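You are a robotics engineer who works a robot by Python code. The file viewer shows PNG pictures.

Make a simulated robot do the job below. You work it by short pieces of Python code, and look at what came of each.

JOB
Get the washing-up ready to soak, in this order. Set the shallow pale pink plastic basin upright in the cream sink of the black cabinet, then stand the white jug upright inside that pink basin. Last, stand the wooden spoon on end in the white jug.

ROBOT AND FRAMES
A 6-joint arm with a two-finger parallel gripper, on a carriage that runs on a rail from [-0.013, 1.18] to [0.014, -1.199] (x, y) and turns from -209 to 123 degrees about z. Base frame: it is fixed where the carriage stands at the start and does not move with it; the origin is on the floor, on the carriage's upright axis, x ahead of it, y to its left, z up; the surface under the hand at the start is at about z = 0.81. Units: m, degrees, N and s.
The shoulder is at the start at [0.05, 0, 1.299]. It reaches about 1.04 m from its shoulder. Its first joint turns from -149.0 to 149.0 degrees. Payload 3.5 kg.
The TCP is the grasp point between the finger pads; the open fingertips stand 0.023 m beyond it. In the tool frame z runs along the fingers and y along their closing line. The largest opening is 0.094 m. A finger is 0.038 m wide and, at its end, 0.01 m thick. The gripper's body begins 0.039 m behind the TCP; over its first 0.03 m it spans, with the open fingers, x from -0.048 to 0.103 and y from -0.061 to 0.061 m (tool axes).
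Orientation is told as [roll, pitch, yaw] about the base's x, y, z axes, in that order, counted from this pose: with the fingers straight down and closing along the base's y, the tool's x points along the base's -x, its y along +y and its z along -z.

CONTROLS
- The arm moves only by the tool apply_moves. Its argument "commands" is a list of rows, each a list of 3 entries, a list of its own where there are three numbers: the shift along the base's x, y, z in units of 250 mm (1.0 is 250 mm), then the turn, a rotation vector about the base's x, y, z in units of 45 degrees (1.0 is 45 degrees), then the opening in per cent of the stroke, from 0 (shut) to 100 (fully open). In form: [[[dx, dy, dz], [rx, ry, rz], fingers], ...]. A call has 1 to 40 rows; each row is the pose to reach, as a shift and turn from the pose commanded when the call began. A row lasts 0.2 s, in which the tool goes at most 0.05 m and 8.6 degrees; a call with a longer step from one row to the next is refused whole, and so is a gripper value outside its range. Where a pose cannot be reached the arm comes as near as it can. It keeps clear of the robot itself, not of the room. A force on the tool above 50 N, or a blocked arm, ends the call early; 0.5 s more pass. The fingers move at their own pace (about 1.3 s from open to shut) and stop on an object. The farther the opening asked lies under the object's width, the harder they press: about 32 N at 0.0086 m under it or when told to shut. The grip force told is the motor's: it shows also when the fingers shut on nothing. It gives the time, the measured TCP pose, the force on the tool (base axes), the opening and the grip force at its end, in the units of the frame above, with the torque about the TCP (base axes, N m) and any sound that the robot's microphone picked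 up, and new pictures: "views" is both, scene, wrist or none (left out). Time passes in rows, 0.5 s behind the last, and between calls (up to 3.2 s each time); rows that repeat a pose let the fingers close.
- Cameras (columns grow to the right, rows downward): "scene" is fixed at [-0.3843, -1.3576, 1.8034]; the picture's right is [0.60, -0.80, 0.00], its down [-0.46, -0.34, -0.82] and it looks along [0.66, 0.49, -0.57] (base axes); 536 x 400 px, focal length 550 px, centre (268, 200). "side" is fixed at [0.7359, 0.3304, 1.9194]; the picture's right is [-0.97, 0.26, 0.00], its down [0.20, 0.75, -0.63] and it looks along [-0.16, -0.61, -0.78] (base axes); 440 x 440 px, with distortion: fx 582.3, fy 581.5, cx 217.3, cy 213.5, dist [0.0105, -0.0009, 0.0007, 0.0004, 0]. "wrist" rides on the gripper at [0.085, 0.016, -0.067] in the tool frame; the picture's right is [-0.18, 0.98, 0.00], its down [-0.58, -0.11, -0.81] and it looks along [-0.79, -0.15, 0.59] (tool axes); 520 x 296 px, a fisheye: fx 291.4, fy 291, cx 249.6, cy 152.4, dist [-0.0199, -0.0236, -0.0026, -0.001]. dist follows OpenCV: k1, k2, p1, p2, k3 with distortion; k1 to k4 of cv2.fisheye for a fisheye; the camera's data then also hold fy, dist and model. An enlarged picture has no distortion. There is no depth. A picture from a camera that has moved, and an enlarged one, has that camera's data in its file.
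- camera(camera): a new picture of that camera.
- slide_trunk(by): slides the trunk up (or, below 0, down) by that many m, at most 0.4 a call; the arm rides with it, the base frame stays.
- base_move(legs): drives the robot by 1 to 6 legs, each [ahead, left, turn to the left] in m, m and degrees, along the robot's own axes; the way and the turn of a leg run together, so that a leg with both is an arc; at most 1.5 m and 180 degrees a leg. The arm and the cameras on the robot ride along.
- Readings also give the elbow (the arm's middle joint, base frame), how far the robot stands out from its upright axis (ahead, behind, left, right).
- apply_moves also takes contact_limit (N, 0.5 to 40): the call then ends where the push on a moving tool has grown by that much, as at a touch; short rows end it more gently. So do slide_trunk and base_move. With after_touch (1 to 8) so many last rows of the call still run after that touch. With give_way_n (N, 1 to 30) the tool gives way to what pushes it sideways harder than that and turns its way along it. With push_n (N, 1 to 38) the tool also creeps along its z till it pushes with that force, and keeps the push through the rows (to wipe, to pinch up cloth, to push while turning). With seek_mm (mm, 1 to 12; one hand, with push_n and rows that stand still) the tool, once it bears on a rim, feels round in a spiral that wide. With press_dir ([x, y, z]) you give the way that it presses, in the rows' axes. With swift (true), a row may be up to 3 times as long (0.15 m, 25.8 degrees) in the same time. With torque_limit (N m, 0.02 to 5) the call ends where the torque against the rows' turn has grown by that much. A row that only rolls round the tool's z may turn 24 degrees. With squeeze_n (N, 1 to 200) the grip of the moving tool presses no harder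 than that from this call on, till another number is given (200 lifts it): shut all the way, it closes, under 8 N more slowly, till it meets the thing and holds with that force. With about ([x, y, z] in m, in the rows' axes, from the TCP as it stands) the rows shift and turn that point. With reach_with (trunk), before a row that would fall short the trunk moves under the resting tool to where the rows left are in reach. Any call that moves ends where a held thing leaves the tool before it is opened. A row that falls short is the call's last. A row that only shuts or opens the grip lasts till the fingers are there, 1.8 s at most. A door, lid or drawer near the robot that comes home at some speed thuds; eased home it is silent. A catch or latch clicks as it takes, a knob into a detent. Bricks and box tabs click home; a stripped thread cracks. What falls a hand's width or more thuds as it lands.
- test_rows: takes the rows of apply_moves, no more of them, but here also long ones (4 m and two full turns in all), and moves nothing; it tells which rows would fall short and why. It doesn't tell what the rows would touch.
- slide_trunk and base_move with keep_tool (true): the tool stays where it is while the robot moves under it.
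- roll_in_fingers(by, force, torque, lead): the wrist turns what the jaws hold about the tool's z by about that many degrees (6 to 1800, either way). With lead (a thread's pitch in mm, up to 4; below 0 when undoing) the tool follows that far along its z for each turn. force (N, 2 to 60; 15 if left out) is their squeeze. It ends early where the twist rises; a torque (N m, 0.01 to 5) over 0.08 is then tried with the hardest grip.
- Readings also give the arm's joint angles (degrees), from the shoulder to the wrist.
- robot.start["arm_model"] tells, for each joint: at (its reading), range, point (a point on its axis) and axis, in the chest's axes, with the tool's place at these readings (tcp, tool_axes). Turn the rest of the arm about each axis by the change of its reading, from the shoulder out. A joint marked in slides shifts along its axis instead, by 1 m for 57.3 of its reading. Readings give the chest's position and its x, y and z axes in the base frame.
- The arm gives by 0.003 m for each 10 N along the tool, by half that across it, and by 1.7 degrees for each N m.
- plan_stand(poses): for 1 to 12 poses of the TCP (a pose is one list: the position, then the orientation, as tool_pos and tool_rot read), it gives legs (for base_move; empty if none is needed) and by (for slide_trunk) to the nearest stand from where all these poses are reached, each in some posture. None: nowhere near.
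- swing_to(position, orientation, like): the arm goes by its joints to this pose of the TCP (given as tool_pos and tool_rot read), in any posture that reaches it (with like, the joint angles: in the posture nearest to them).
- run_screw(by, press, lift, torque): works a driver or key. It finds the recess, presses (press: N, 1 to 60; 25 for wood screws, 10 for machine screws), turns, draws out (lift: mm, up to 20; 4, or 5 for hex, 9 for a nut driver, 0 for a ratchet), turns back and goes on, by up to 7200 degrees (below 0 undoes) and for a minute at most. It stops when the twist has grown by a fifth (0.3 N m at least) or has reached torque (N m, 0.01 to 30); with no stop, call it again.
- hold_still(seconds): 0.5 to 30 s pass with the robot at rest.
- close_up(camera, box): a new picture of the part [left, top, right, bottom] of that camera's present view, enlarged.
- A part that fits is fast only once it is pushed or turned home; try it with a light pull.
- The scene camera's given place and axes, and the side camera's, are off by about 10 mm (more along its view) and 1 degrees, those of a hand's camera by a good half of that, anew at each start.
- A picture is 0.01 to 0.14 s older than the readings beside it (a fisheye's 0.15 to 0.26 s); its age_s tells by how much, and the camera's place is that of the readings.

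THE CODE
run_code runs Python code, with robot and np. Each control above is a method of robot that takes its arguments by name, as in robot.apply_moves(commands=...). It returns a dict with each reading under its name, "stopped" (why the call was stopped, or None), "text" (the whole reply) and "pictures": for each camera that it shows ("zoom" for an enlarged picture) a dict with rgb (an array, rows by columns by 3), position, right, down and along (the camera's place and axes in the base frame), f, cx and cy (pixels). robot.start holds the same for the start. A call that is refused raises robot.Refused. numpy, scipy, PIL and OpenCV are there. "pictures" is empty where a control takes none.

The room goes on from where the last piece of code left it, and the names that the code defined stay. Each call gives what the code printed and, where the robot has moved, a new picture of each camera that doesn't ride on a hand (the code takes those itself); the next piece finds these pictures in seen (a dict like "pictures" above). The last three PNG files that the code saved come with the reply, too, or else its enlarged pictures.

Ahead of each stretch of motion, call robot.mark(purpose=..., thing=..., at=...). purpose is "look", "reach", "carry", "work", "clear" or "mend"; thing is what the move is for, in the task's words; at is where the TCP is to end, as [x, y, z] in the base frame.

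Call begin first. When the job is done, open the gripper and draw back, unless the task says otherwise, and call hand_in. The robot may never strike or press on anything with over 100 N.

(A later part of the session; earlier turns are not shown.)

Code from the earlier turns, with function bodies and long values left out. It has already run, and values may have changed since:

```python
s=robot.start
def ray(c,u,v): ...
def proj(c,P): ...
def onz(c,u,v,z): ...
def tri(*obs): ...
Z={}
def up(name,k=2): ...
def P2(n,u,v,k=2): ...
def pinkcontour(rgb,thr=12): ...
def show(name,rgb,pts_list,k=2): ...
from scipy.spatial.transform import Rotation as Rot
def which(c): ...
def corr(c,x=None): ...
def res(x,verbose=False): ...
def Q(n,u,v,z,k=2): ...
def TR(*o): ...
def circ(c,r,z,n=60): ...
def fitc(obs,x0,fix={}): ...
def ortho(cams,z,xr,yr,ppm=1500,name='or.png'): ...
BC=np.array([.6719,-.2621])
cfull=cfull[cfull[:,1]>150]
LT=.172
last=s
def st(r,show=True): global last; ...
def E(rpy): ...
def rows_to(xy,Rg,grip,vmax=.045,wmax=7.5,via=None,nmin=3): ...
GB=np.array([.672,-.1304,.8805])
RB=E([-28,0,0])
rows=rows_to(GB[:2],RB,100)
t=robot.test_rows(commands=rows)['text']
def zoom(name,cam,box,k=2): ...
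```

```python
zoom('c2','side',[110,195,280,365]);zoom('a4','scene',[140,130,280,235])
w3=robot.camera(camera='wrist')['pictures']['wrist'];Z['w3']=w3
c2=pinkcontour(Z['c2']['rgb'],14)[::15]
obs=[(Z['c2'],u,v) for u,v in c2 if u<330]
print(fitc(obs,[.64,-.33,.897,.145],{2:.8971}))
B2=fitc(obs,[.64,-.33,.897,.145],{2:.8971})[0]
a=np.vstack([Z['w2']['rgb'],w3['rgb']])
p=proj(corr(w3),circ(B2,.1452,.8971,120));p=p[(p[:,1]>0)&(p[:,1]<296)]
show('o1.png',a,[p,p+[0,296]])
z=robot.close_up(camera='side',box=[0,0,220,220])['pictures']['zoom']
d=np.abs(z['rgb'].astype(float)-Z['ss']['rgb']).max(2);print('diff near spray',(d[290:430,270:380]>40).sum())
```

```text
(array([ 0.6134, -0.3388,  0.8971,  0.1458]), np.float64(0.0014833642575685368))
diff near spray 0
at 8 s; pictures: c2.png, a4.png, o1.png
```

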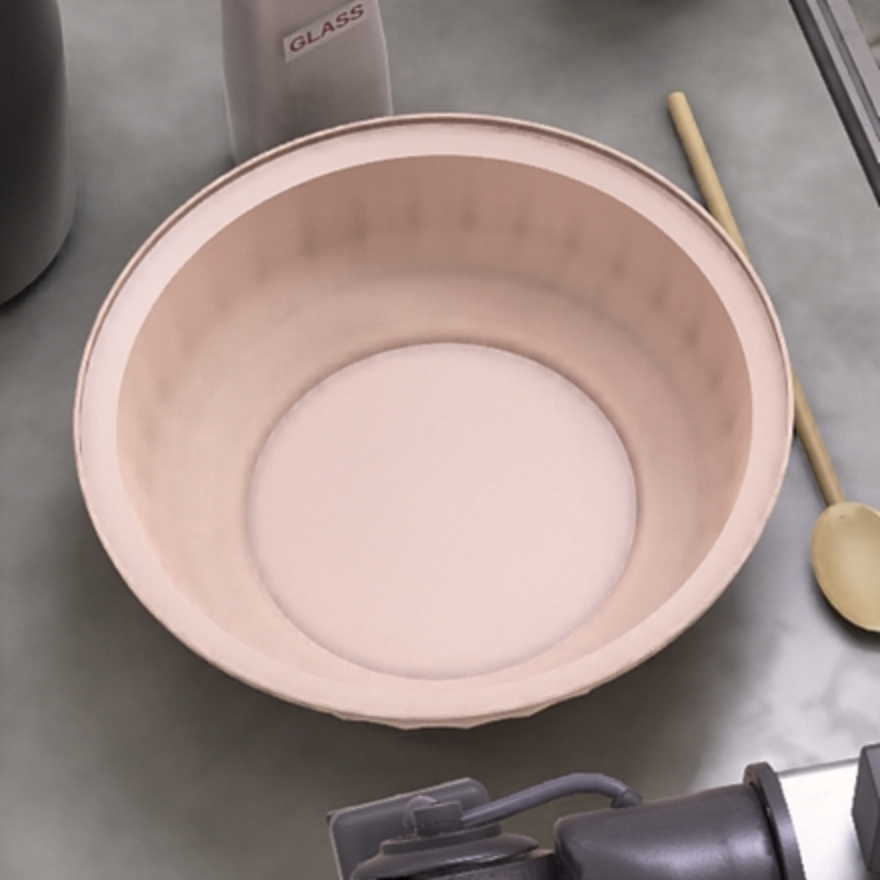

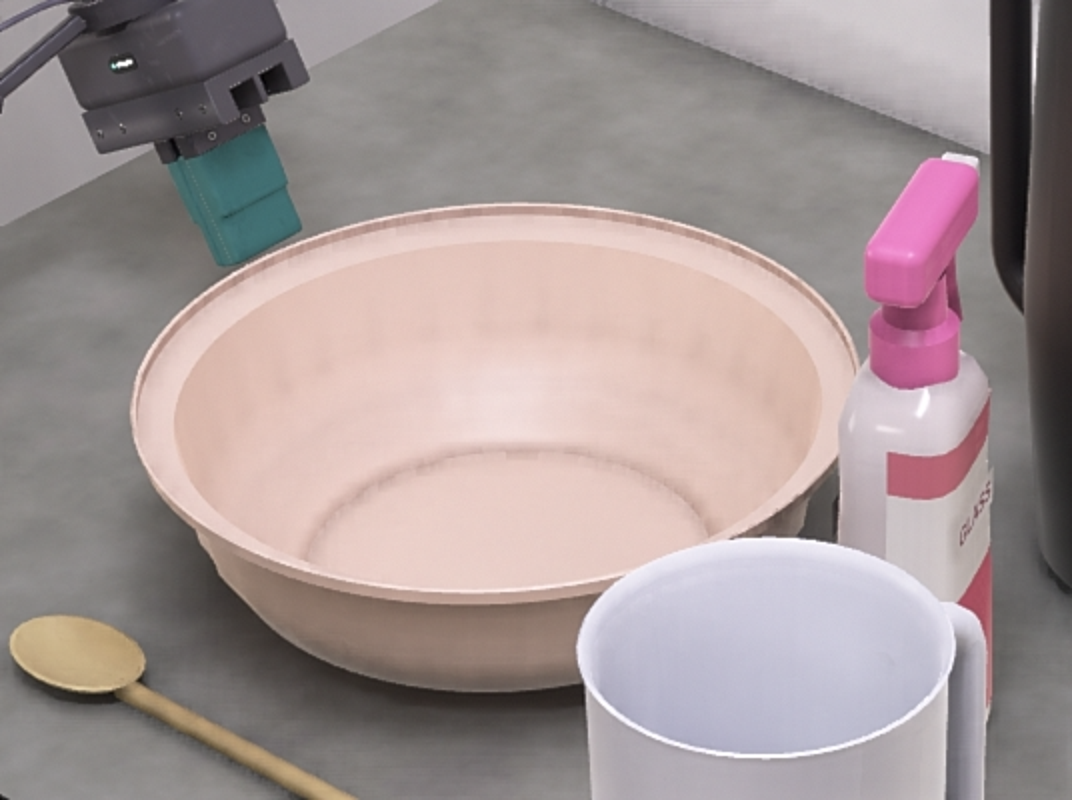

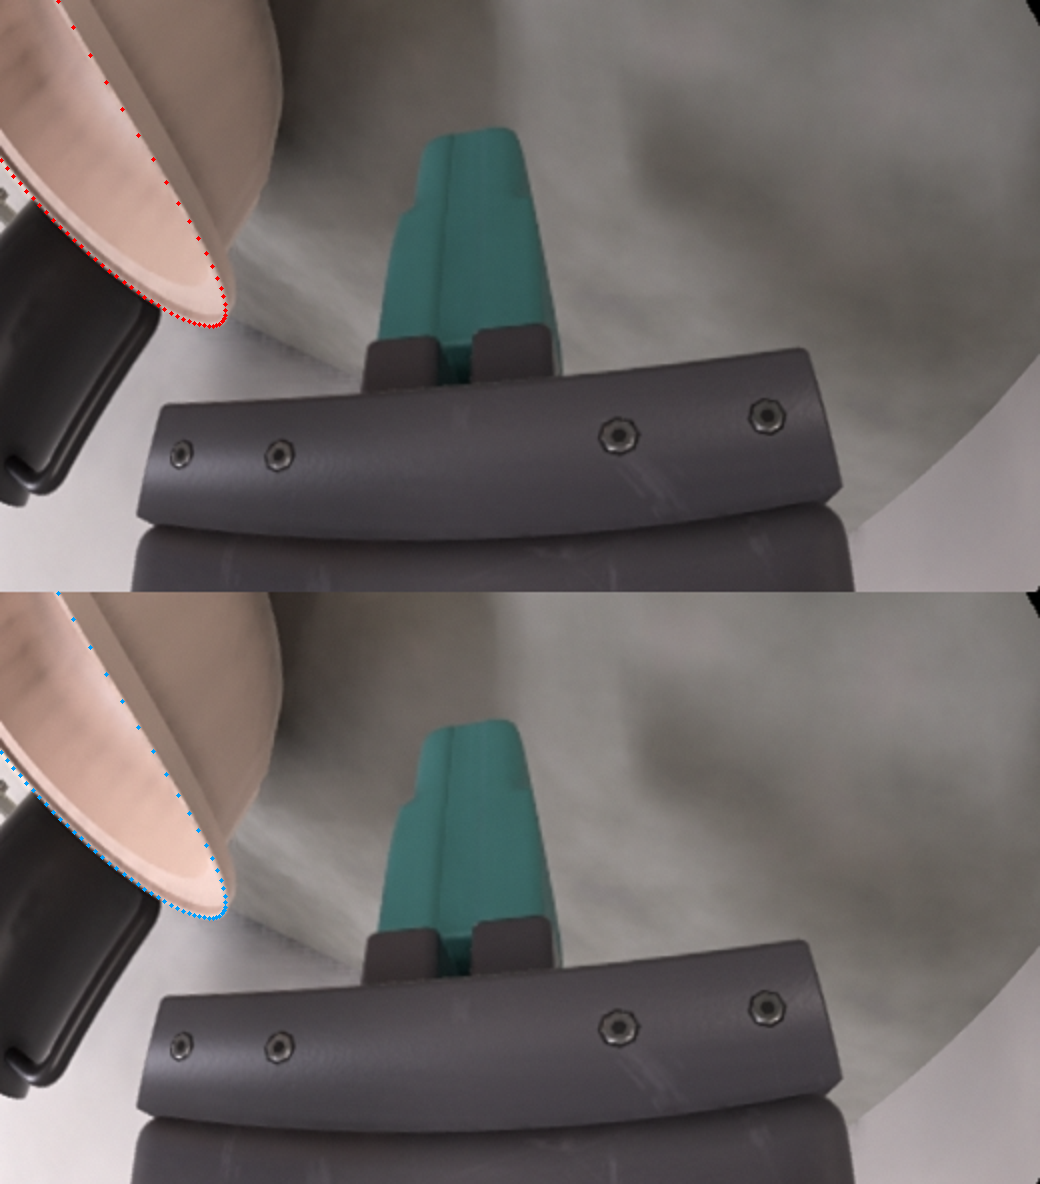

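```python
BC=B2[:2].copy()
GB=np.array([BC[0],BC[1]+.1312,.8805])
robot.mark(purpose='mend',thing='pale pink plastic basin',at=GB.tolist())
st(robot.slide_trunk(by=.055))
rows=rows_to(GB[:2],RB,100,nmin=7)
st(robot.apply_moves(commands=rows,views='wrist'))
w=last['pictures']['wrist'];Z['w4']=w
show('o1.png',w['rgb'],[proj(corr(w),circ(BC,.1452,.8971))])
```

```text
{'stopped': None, 'time': 9.3, 'tool_pos': [0.6713, -0.1287, 0.9356], 'tool_rot': [-27.9, 0.0, -0.1], 'wrist_force': [0.2, 0.2, 0.1], 'torque': [0.02, 0.0, -0.02], 'width': 0.0001, 'grip_force': 22.7, 'joint angles': [4.5, 0.0, 5.0, 7.9, -27.8, -87.9, -3.9], 'chest position': [0.0003, -0.0, 1.0873], 'robot x, y, heading': [0.001, 0.001, 0.3]}
{'stopped': None, 'time': 11.0, 'tool_pos': [0.6146, -0.2073, 0.9352], 'tool_rot': [-28.1, -0.1, 0.0], 'wrist_force': [0.4, 0.5, -0.3], 'torque': [-0.01, 0.02, 0.0], 'width': 0.0937, 'grip_force': 0.0, 'joint angles': [12.6, 0.0, 3.7, 6.5, -27.5, -83.9, -11.2], 'chest position': [0.0003, -0.0, 1.0872], 'robot x, y, heading': [0.001, 0.001, 0.3]}
  >> ["joints allow a turn about the tool's z of: [180.0, -160.0]"]
at 11 s; pictures: scene, side, o1.png
```

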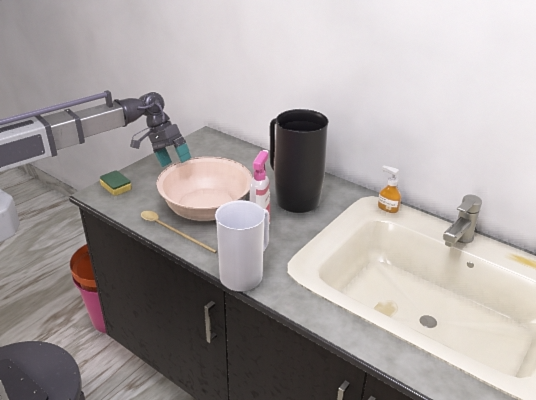

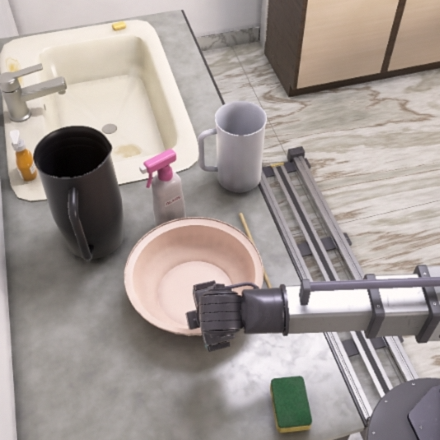

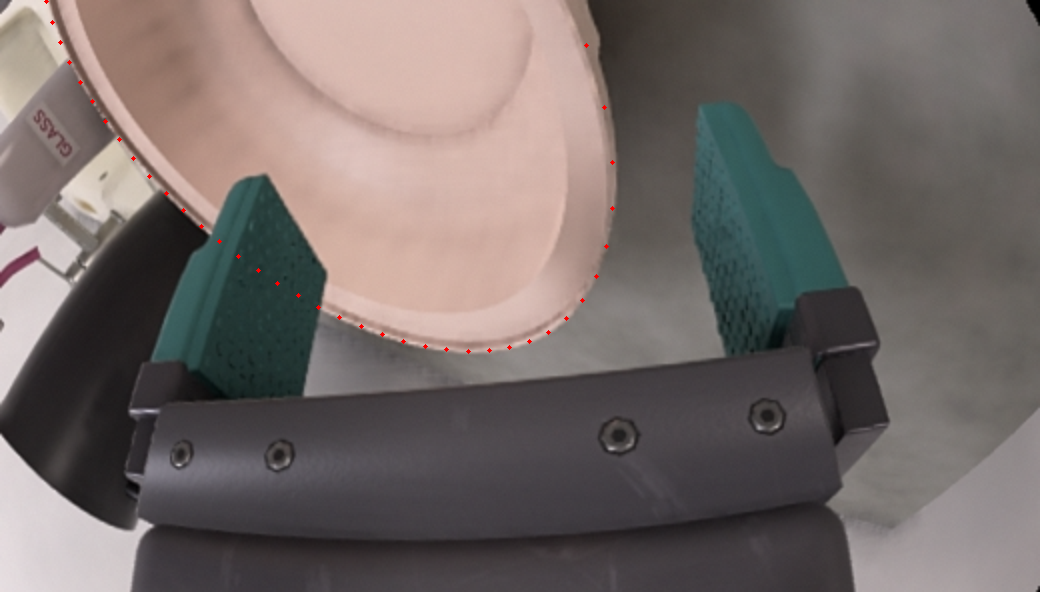

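```python
robot.mark(purpose='reach',thing='pale pink plastic basin',at=GB.tolist())
st(robot.slide_trunk(by=GB[2]-last['tool_pos'][2],contact_limit=4))
w=robot.camera(camera='wrist')['pictures']['wrist'];Z['w5']=w
show('o1.png',w['rgb'],[proj(corr(w),circ(BC,.1452,.8971))])
zoom('a5','scene',[130,125,270,230]);
```

```text
{'stopped': None, 'time': 15.1, 'tool_pos': [0.6138, -0.2072, 0.8809], 'tool_rot': [-28.2, -0.1, 0.0], 'wrist_force': [0.2, 0.8, -0.7], 'torque': [0.0, -0.02, 0.01], 'width': 0.0937, 'grip_force': 0.1, 'joint angles': [12.6, 0.0, 3.7, 6.5, -27.6, -83.9, -11.1], 'chest position': [0.0006, 0.0005, 1.0317], 'robot x, y, heading': [0.001, 0.001, 0.3]}
at 15 s; pictures: scene, side, o1.png, a5.png
```

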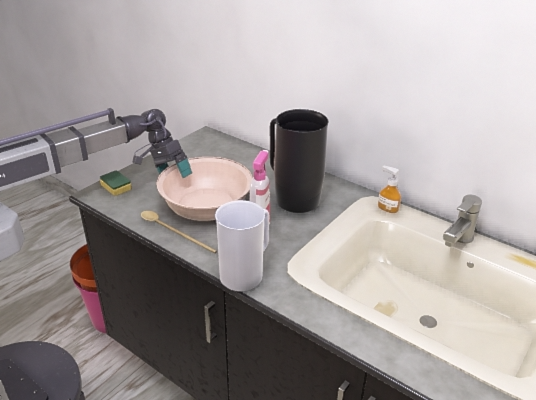

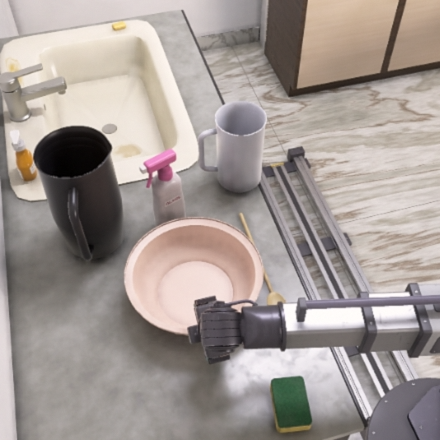

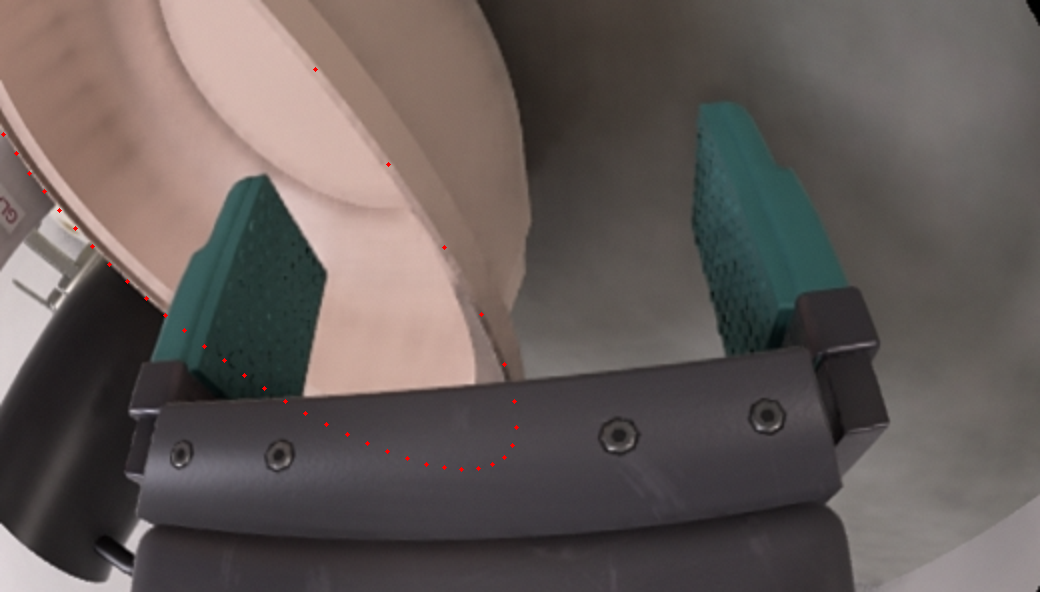

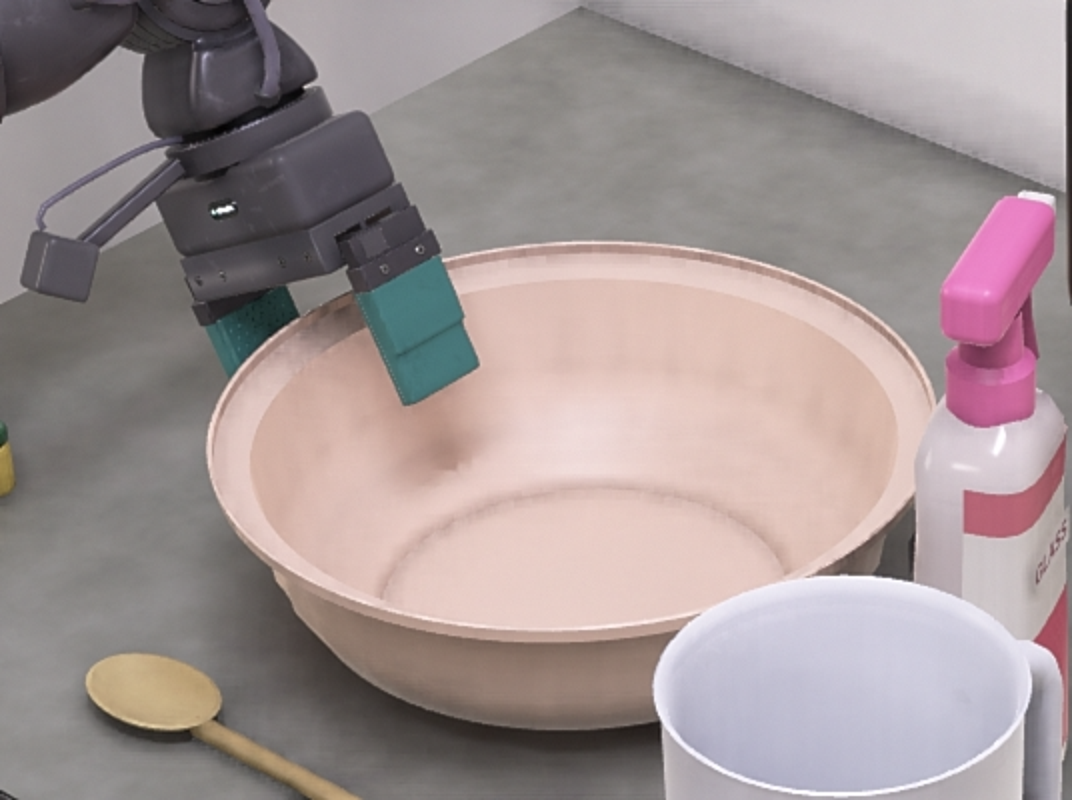

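```python
st(robot.apply_moves(commands=[[[0,0,0],[0,0,0],0]],squeeze_n=7,views='wrist'))
w=last['pictures']['wrist'];Z['w6']=w
show('o1.png',w['rgb'],[proj(corr(w),circ(BC,.1452,.8971))])
zoom('a5','scene',[130,125,270,230]);
```

```text
{'stopped': None, 'time': 20.7, 'tool_pos': [0.6138, -0.2073, 0.8811], 'tool_rot': [-28.2, 0.0, 0.0], 'wrist_force': [0.0, -0.3, 0.0], 'torque': [0.0, 0.01, -0.01], 'width': 0.0159, 'grip_force': 0.0, 'joint angles': [12.6, 0.0, 3.7, 6.5, -27.6, -83.9, -11.1], 'chest position': [0.0006, 0.0005, 1.0318], 'robot x, y, heading': [0.001, 0.001, 0.3]}
  >> ['mean force: [0.01, -0.02, 0.0]', "joints allow a turn about the tool's z of: [180.0, -160.0]"]
at 21 s; pictures: scene, side, o1.png, a5.png
```

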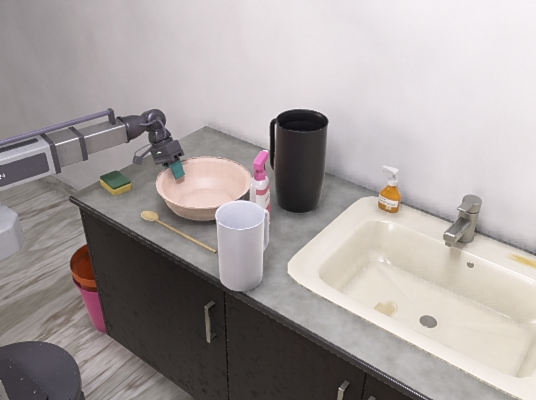

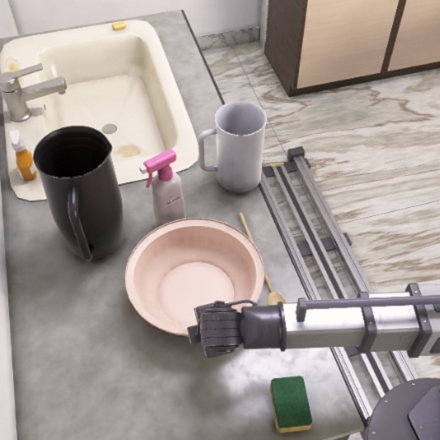

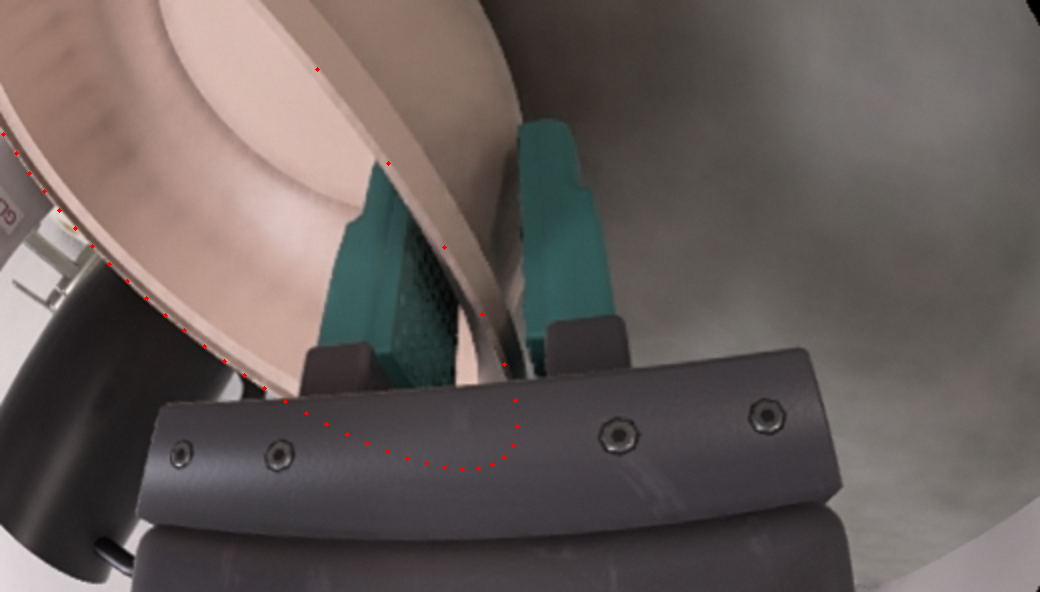

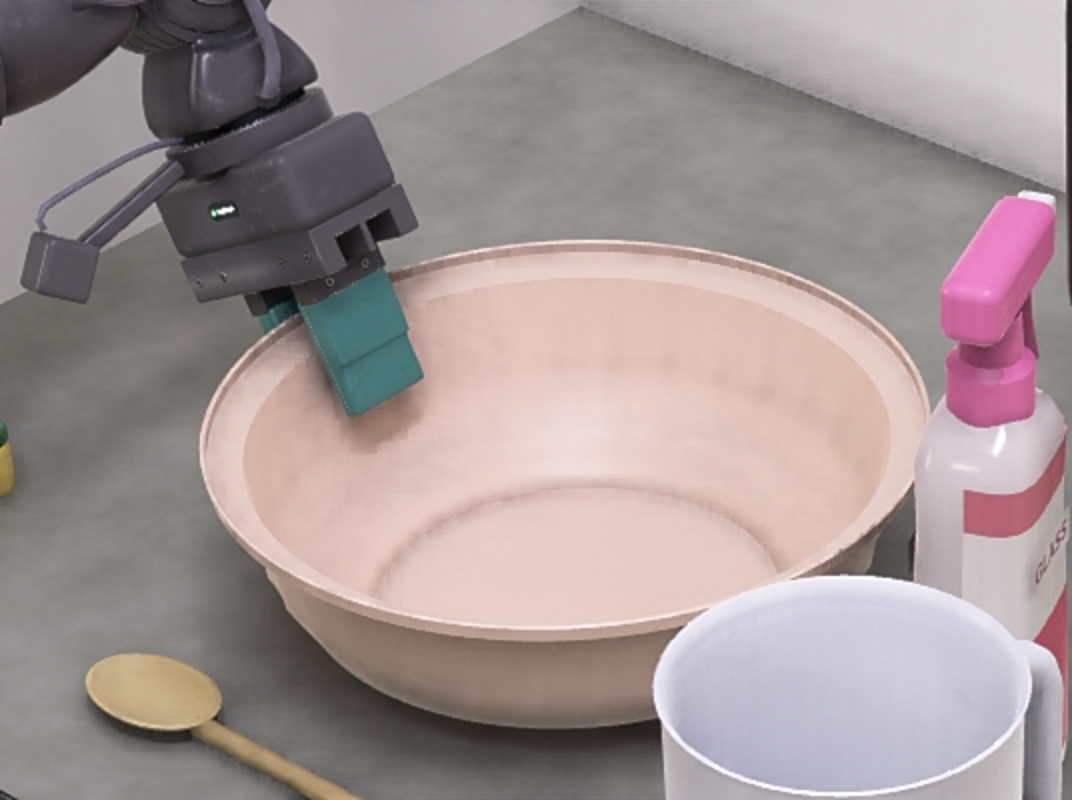

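```python
st(robot.apply_moves(commands=[[[0,0,0],[0,0,0],0]],squeeze_n=22,views='wrist'))
w=last['pictures']['wrist'];Z['w6']=w
show('o1.png',w['rgb'],[proj(corr(w),circ(BC,.1452,.8971))])
zoom('a5','scene',[130,125,270,230]);
```

```text
{'stopped': None, 'time': 21.4, 'tool_pos': [0.6139, -0.2073, 0.8811], 'tool_rot': [-28.2, 0.1, 0.1], 'wrist_force': [1.3, -0.4, 1.2], 'torque': [0.03, 0.05, 0.03], 'width': 0.0115, 'grip_force': 19.7, 'joint angles': [12.6, 0.0, 3.7, 6.5, -27.6, -84.2, -11.3], 'chest position': [0.0006, 0.0005, 1.0318], 'robot x, y, heading': [0.001, 0.001, 0.3]}
  >> ['mean force: [0.16, -0.44, 1.53]', "joints allow a turn about the tool's z of: [180.0, -160.0]"]
at 21 s; pictures: scene, side, o1.png, a5.png
```

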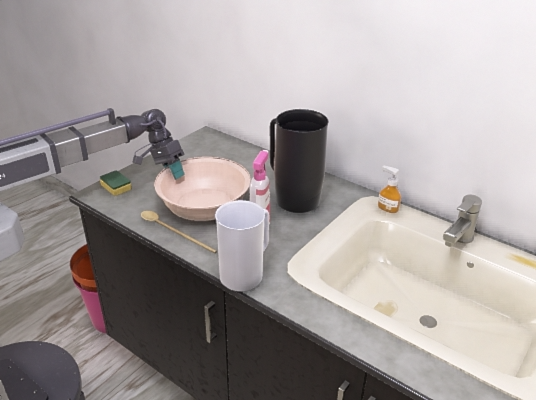

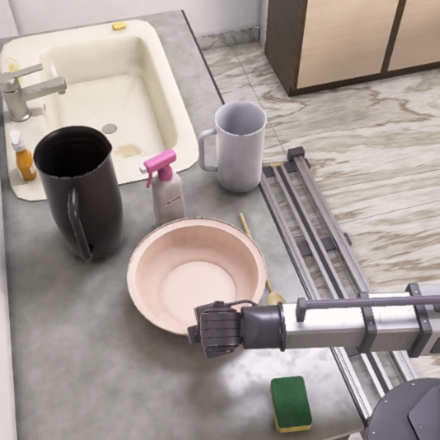

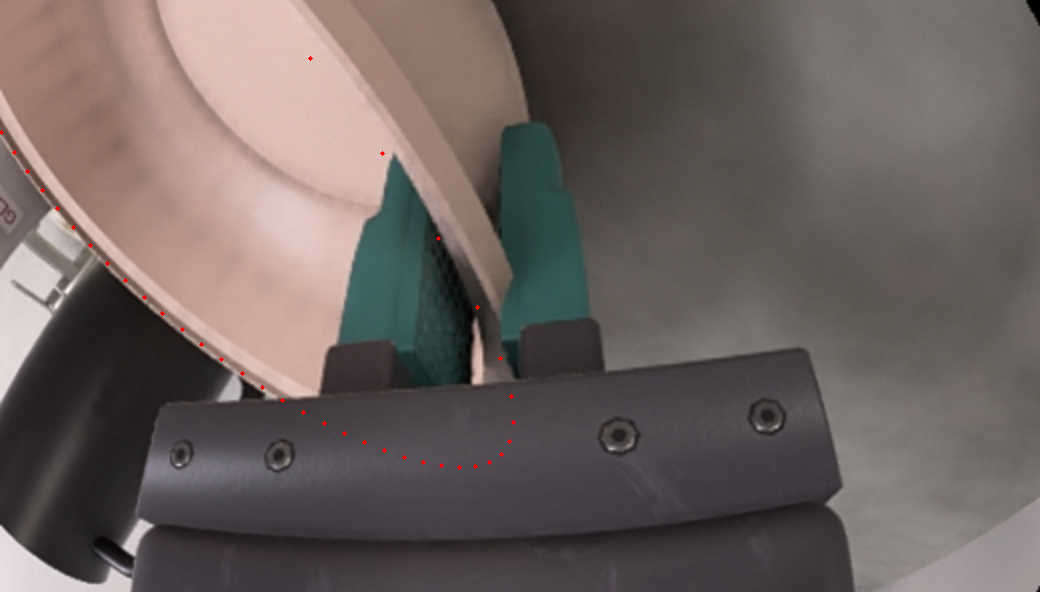

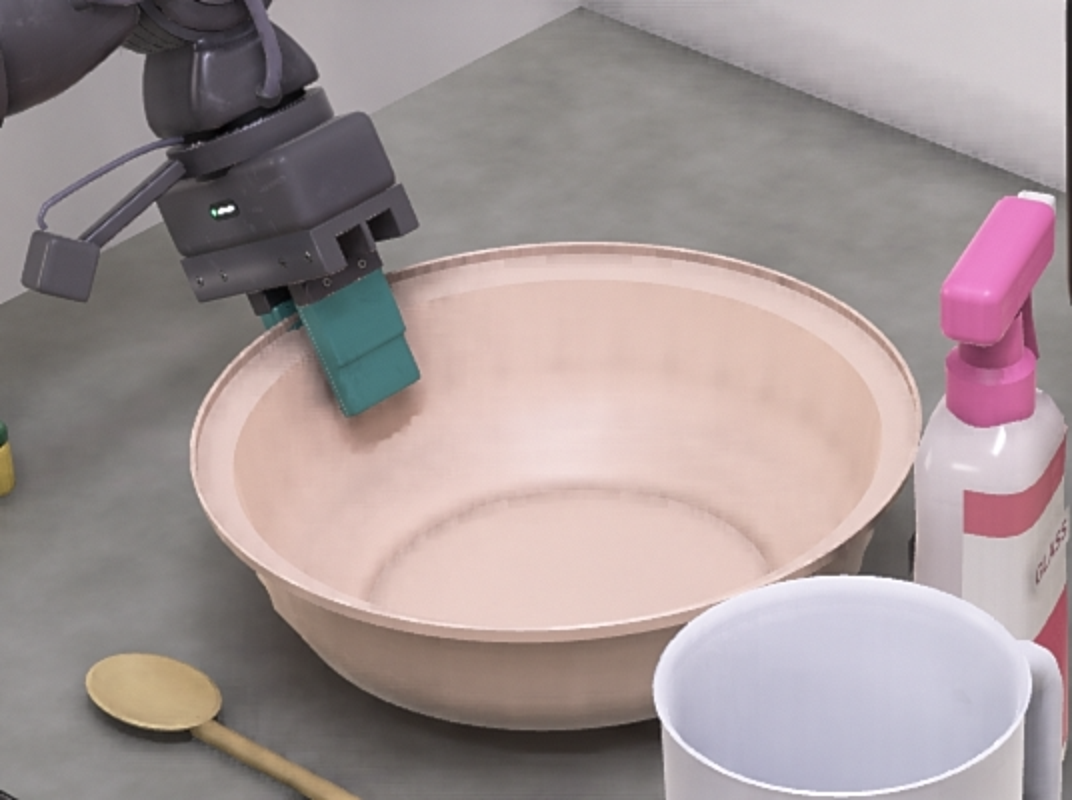

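```python
robot.mark(purpose='carry',thing='pale pink plastic basin',at=[.712,-1.01,.76])
st(robot.slide_trunk(by=.07))
w=robot.camera(camera='wrist')['pictures']['wrist'];Z['w7']=w
show('o1.png',w['rgb'],[proj(corr(w),circ(BC,.1452,.8971+.07))])
zoom('a5','scene',[130,105,270,210]);zoom('c2','side',[110,190,290,370]);
```

```text
{'stopped': None, 'time': 22.9, 'tool_pos': [0.614, -0.2078, 0.9501], 'tool_rot': [-28.4, 0.1, 0.2], 'wrist_force': [-0.1, -1.0, -1.2], 'torque': [0.17, -0.01, 0.02], 'width': 0.0115, 'grip_force': 19.4, 'joint angles': [12.6, 0.0, 3.7, 6.5, -27.7, -84.1, -11.2], 'chest position': [0.0001, -0.0001, 1.1009], 'robot x, y, heading': [0.001, 0.001, 0.3]}
at 23 s; pictures: scene, side, o1.png, a5.png, c2.png
```

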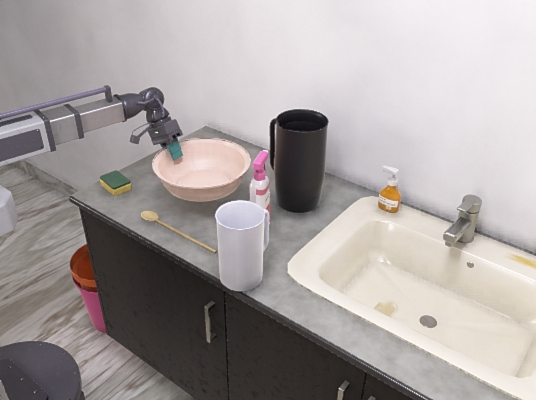

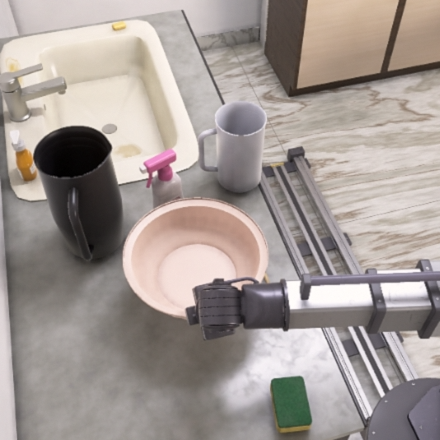

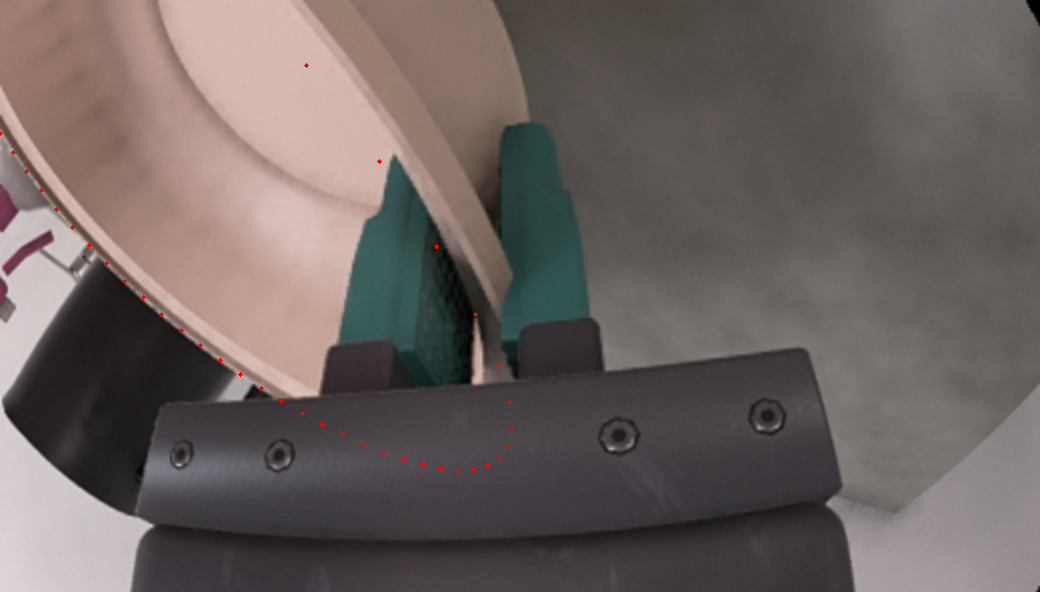

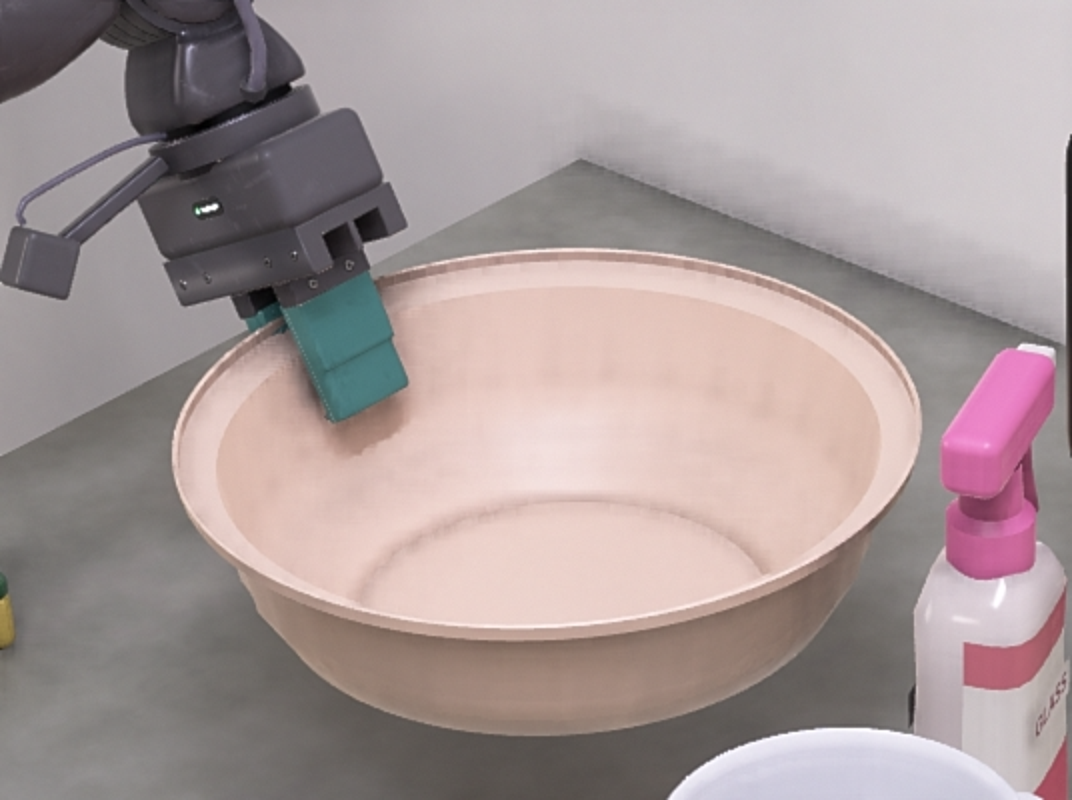

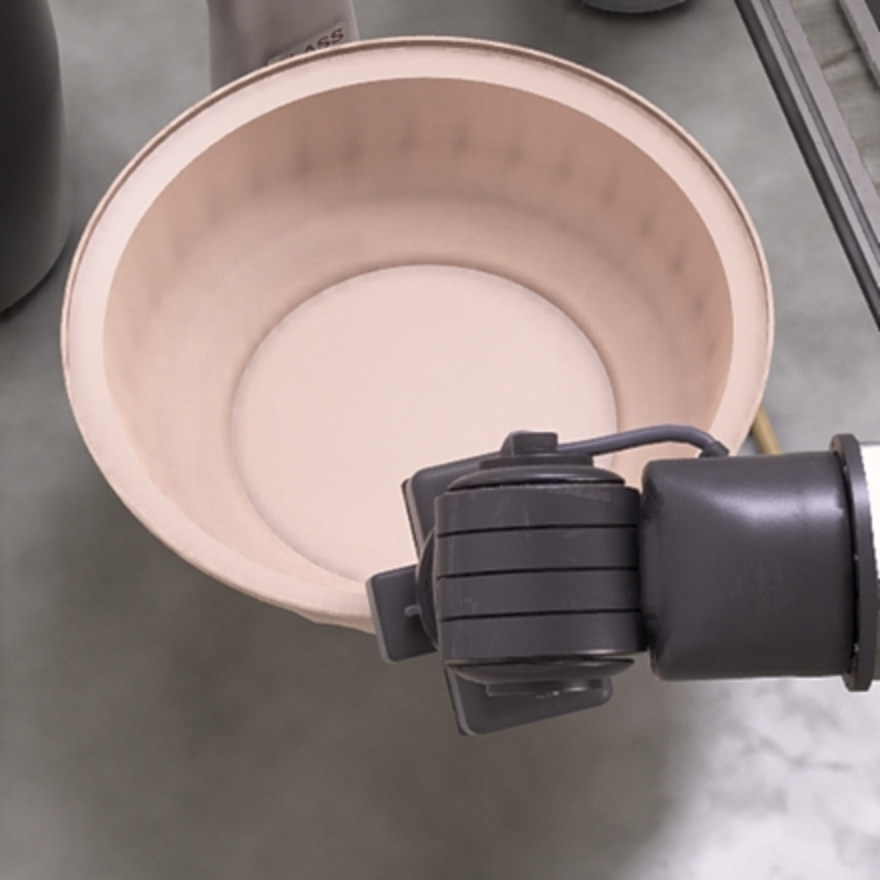

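```python
c2=pinkcontour(Z['c2']['rgb'],14)[::12]
obs=[(Z['c2'],u,v) for u,v in c2 if v<190 or (u<140)]
c5=pinkcontour(Z['a5']['rgb'],14)[::12]
obs+=[(Z['a5'],u,v) for u,v in c5 if v<215 and 230<u<465]
fb=fitc(obs,[.61,-.335,.967,.145]);print(fb)
OFFB=fb[0][:3]-np.array(last['tool_pos']);print('offset',OFFB)
st(robot.slide_trunk(by=.255))
if last['stopped'] is None and last['width']>.008:
    st(robot.base_move(legs=[[.009,-.815,0]]))
w=robot.camera(camera='wrist')['pictures']['wrist'];Z['w8']=w
show('o1.png',w['rgb'],[])
```

```text
(array([ 0.6095, -0.3362,  0.9676,  0.1448]), np.float64(0.008851444823697957))
offset [-0.0045 -0.1284  0.0175]
{'stopped': None, 'time': 26.4, 'tool_pos': [0.6147, -0.2073, 1.2045], 'tool_rot': [-28.4, 0.1, 0.2], 'wrist_force': [0.2, 0.1, -1.5], 'torque': [0.17, -0.02, 0.0], 'width': 0.0115, 'grip_force': 19.7, 'joint angles': [12.6, 0.0, 3.7, 6.5, -27.7, -84.1, -11.2], 'chest position': [-0.0004, 0.0001, 1.3562], 'robot x, y, heading': [0.001, 0.001, 0.3]}
{'stopped': None, 'time': 30.8, 'tool_pos': [0.6249, -1.0188, 1.2047], 'tool_rot': [-28.4, 0.1, 0.3], 'wrist_force': [0.3, 0.3, -1.6], 'torque': [0.16, 0.0, 0.01], 'width': 0.0115, 'grip_force': 19.8, 'joint angles': [12.5, 0.0, 3.7, 6.5, -27.8, -84.1, -11.2], 'chest position': [0.0081, -0.8157, 1.3579], 'robot x, y, heading': [0.0065, -0.8132, 0.1]}
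at 31 s; pictures: scene, side, o1.png
```

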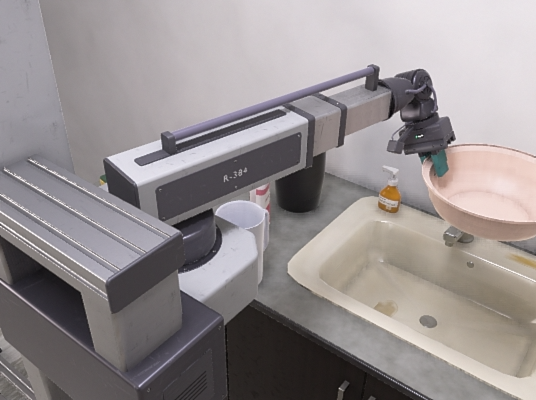

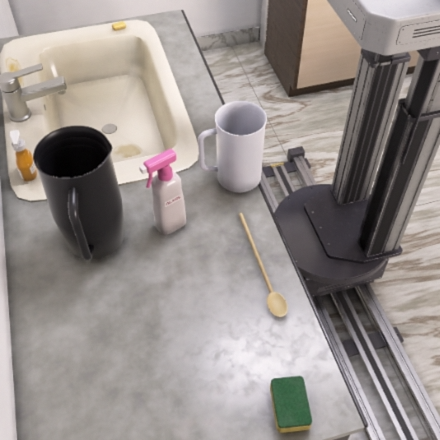

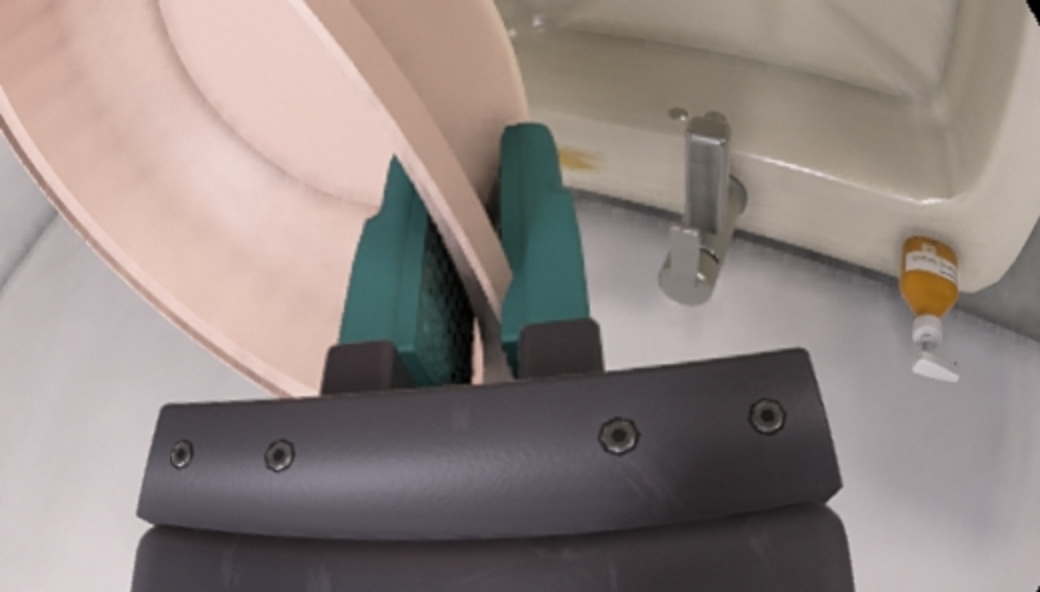

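```python
for n,p in [('w8',(687,121)),('w8',(729,119)),('ss',(252,307)),('ss',(264,335)),('l',(262,562)),('l',(385,600))]: print(n,p,Q(n,*p,.907))
print('spout bottom', TR(P2('l',372,678),P2('ss',266,356)))
print('nozzle bottom', TR(P2('l',313,690),P2('ss',247,368)),'overflow',TR(P2('w8',678,114),P2('ss',180,428),P2('d',833,307)))
for p in [(580,185),(610,265),(640,340),(680,450),(708,545)]: print('front top',Q('ss',*p,.815))
for p in [(570,325),(600,410),(655,590)]: print('front floor',Q('ss',*p,.695))
for p in [(250,178),(350,162),(450,148)]: print('right top',Q('ss',*p,.815))
```

```text
w8 (687, 121) [ 0.8034 -1.05    0.907 ]
w8 (729, 119) [ 0.7928 -1.0177  0.907 ]
ss (252, 307) [ 0.813  -1.0502  0.907 ]
ss (264, 335) [ 0.8081 -1.0173  0.907 ]
l (262, 562) [ 0.8153 -1.0173  0.907 ]
l (385, 600) [ 0.8199 -1.0472  0.907 ]
spout bottom (array([ 0.8166, -1.0447,  0.8767]), [0.008197759217879503, 0.008197759217879292])
nozzle bottom (array([ 0.8258, -1.0344,  0.8687]), [0.00035526278504869393, 0.00035526278504876597]) overflow (array([ 0.8877, -1.0873,  0.7858]), [0.0008621869441593561, 0.0005805871635509054, 0.00046585478975083084])
front top [ 0.5532 -1.2613  0.815 ]
front top [ 0.55   -1.1537  0.815 ]
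front top [ 0.5459 -1.0591  0.815 ]
front top [ 0.543  -0.9315  0.815 ]
front top [ 0.545  -0.8313  0.815 ]
front floor [ 0.5772 -1.2443  0.695 ]
front floor [ 0.5736 -1.1321  0.695 ]
front floor [ 0.5728 -0.9204  0.695 ]
right top [ 0.8055 -1.3412  0.815 ]
right top [ 0.7257 -1.3415  0.815 ]
right top [ 0.6453 -1.339   0.815 ]
at 31 s; pictures: none, as the robot has not moved
```

```python
def go(xy,Rg,grip,views=None,**k):
    rows=rows_to(xy,Rg,grip,**k)
    t=robot.test_rows(commands=rows)['text']
    assert t.startswith('every'),t
    r=robot.apply_moves(commands=rows,**({'views':views} if views else {}));st(r);assert r['stopped'] is None
def toz(z,**k):
    r=robot.slide_trunk(by=float(z-last['tool_pos'][2]),**k);st(r);return r
go(np.array([.688,-1.16])-OFFB[:2],None,0,vmax=.025)
toz(.925-OFFB[2])
def basin_overlay():
    c=np.array(last['tool_pos'])+OFFB
    w=robot.camera(camera='wrist')['pictures']['wrist'];Z['w']=w
    show('o1.png',w['rgb'],[proj(corr(w),circ(c,.1452,c[2]))])
    for n,cam,box in [('o2','scene',[320,180,536,400]),('o3','side',[0,0,200,200])]:
        z=zoom(n,cam,box);show(n+'.png',z['rgb'],[proj(corr(z),circ(c,.1452,c[2],30))])
basin_overlay()
```

```text
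{'stopped': None, 'time': 32.0, 'tool_pos': [0.6902, -1.0307, 1.2059], 'tool_rot': [-28.3, 0.1, 0.3], 'wrist_force': [-0.8, -0.1, -1.4], 'torque': [0.15, -0.01, 0.0], 'width': 0.0115, 'grip_force': 20.3, 'joint angles': [12.3, 0.0, 5.7, 8.4, -27.8, -84.2, -11.0], 'chest position': [0.0091, -0.8166, 1.3568], 'robot x, y, heading': [0.0065, -0.8136, 0.1]}
  >> ["joints allow a turn about the tool's z of: [180.0, -160.0]"]
{'stopped': None, 'time': 35.7, 'tool_pos': [0.6931, -1.0311, 0.9056], 'tool_rot': [-28.3, 0.1, 0.3], 'wrist_force': [0.2, -0.5, -1.2], 'torque': [0.16, 0.02, 0.0], 'width': 0.0115, 'grip_force': 20.2, 'joint angles': [12.3, 0.0, 5.7, 8.5, -27.8, -84.2, -11.0], 'chest position': [0.0098, -0.8154, 1.0585], 'robot x, y, heading': [0.0065, -0.8136, 0.1]}
at 36 s; pictures: scene, side, o1.png, o2.png, o3.png
```

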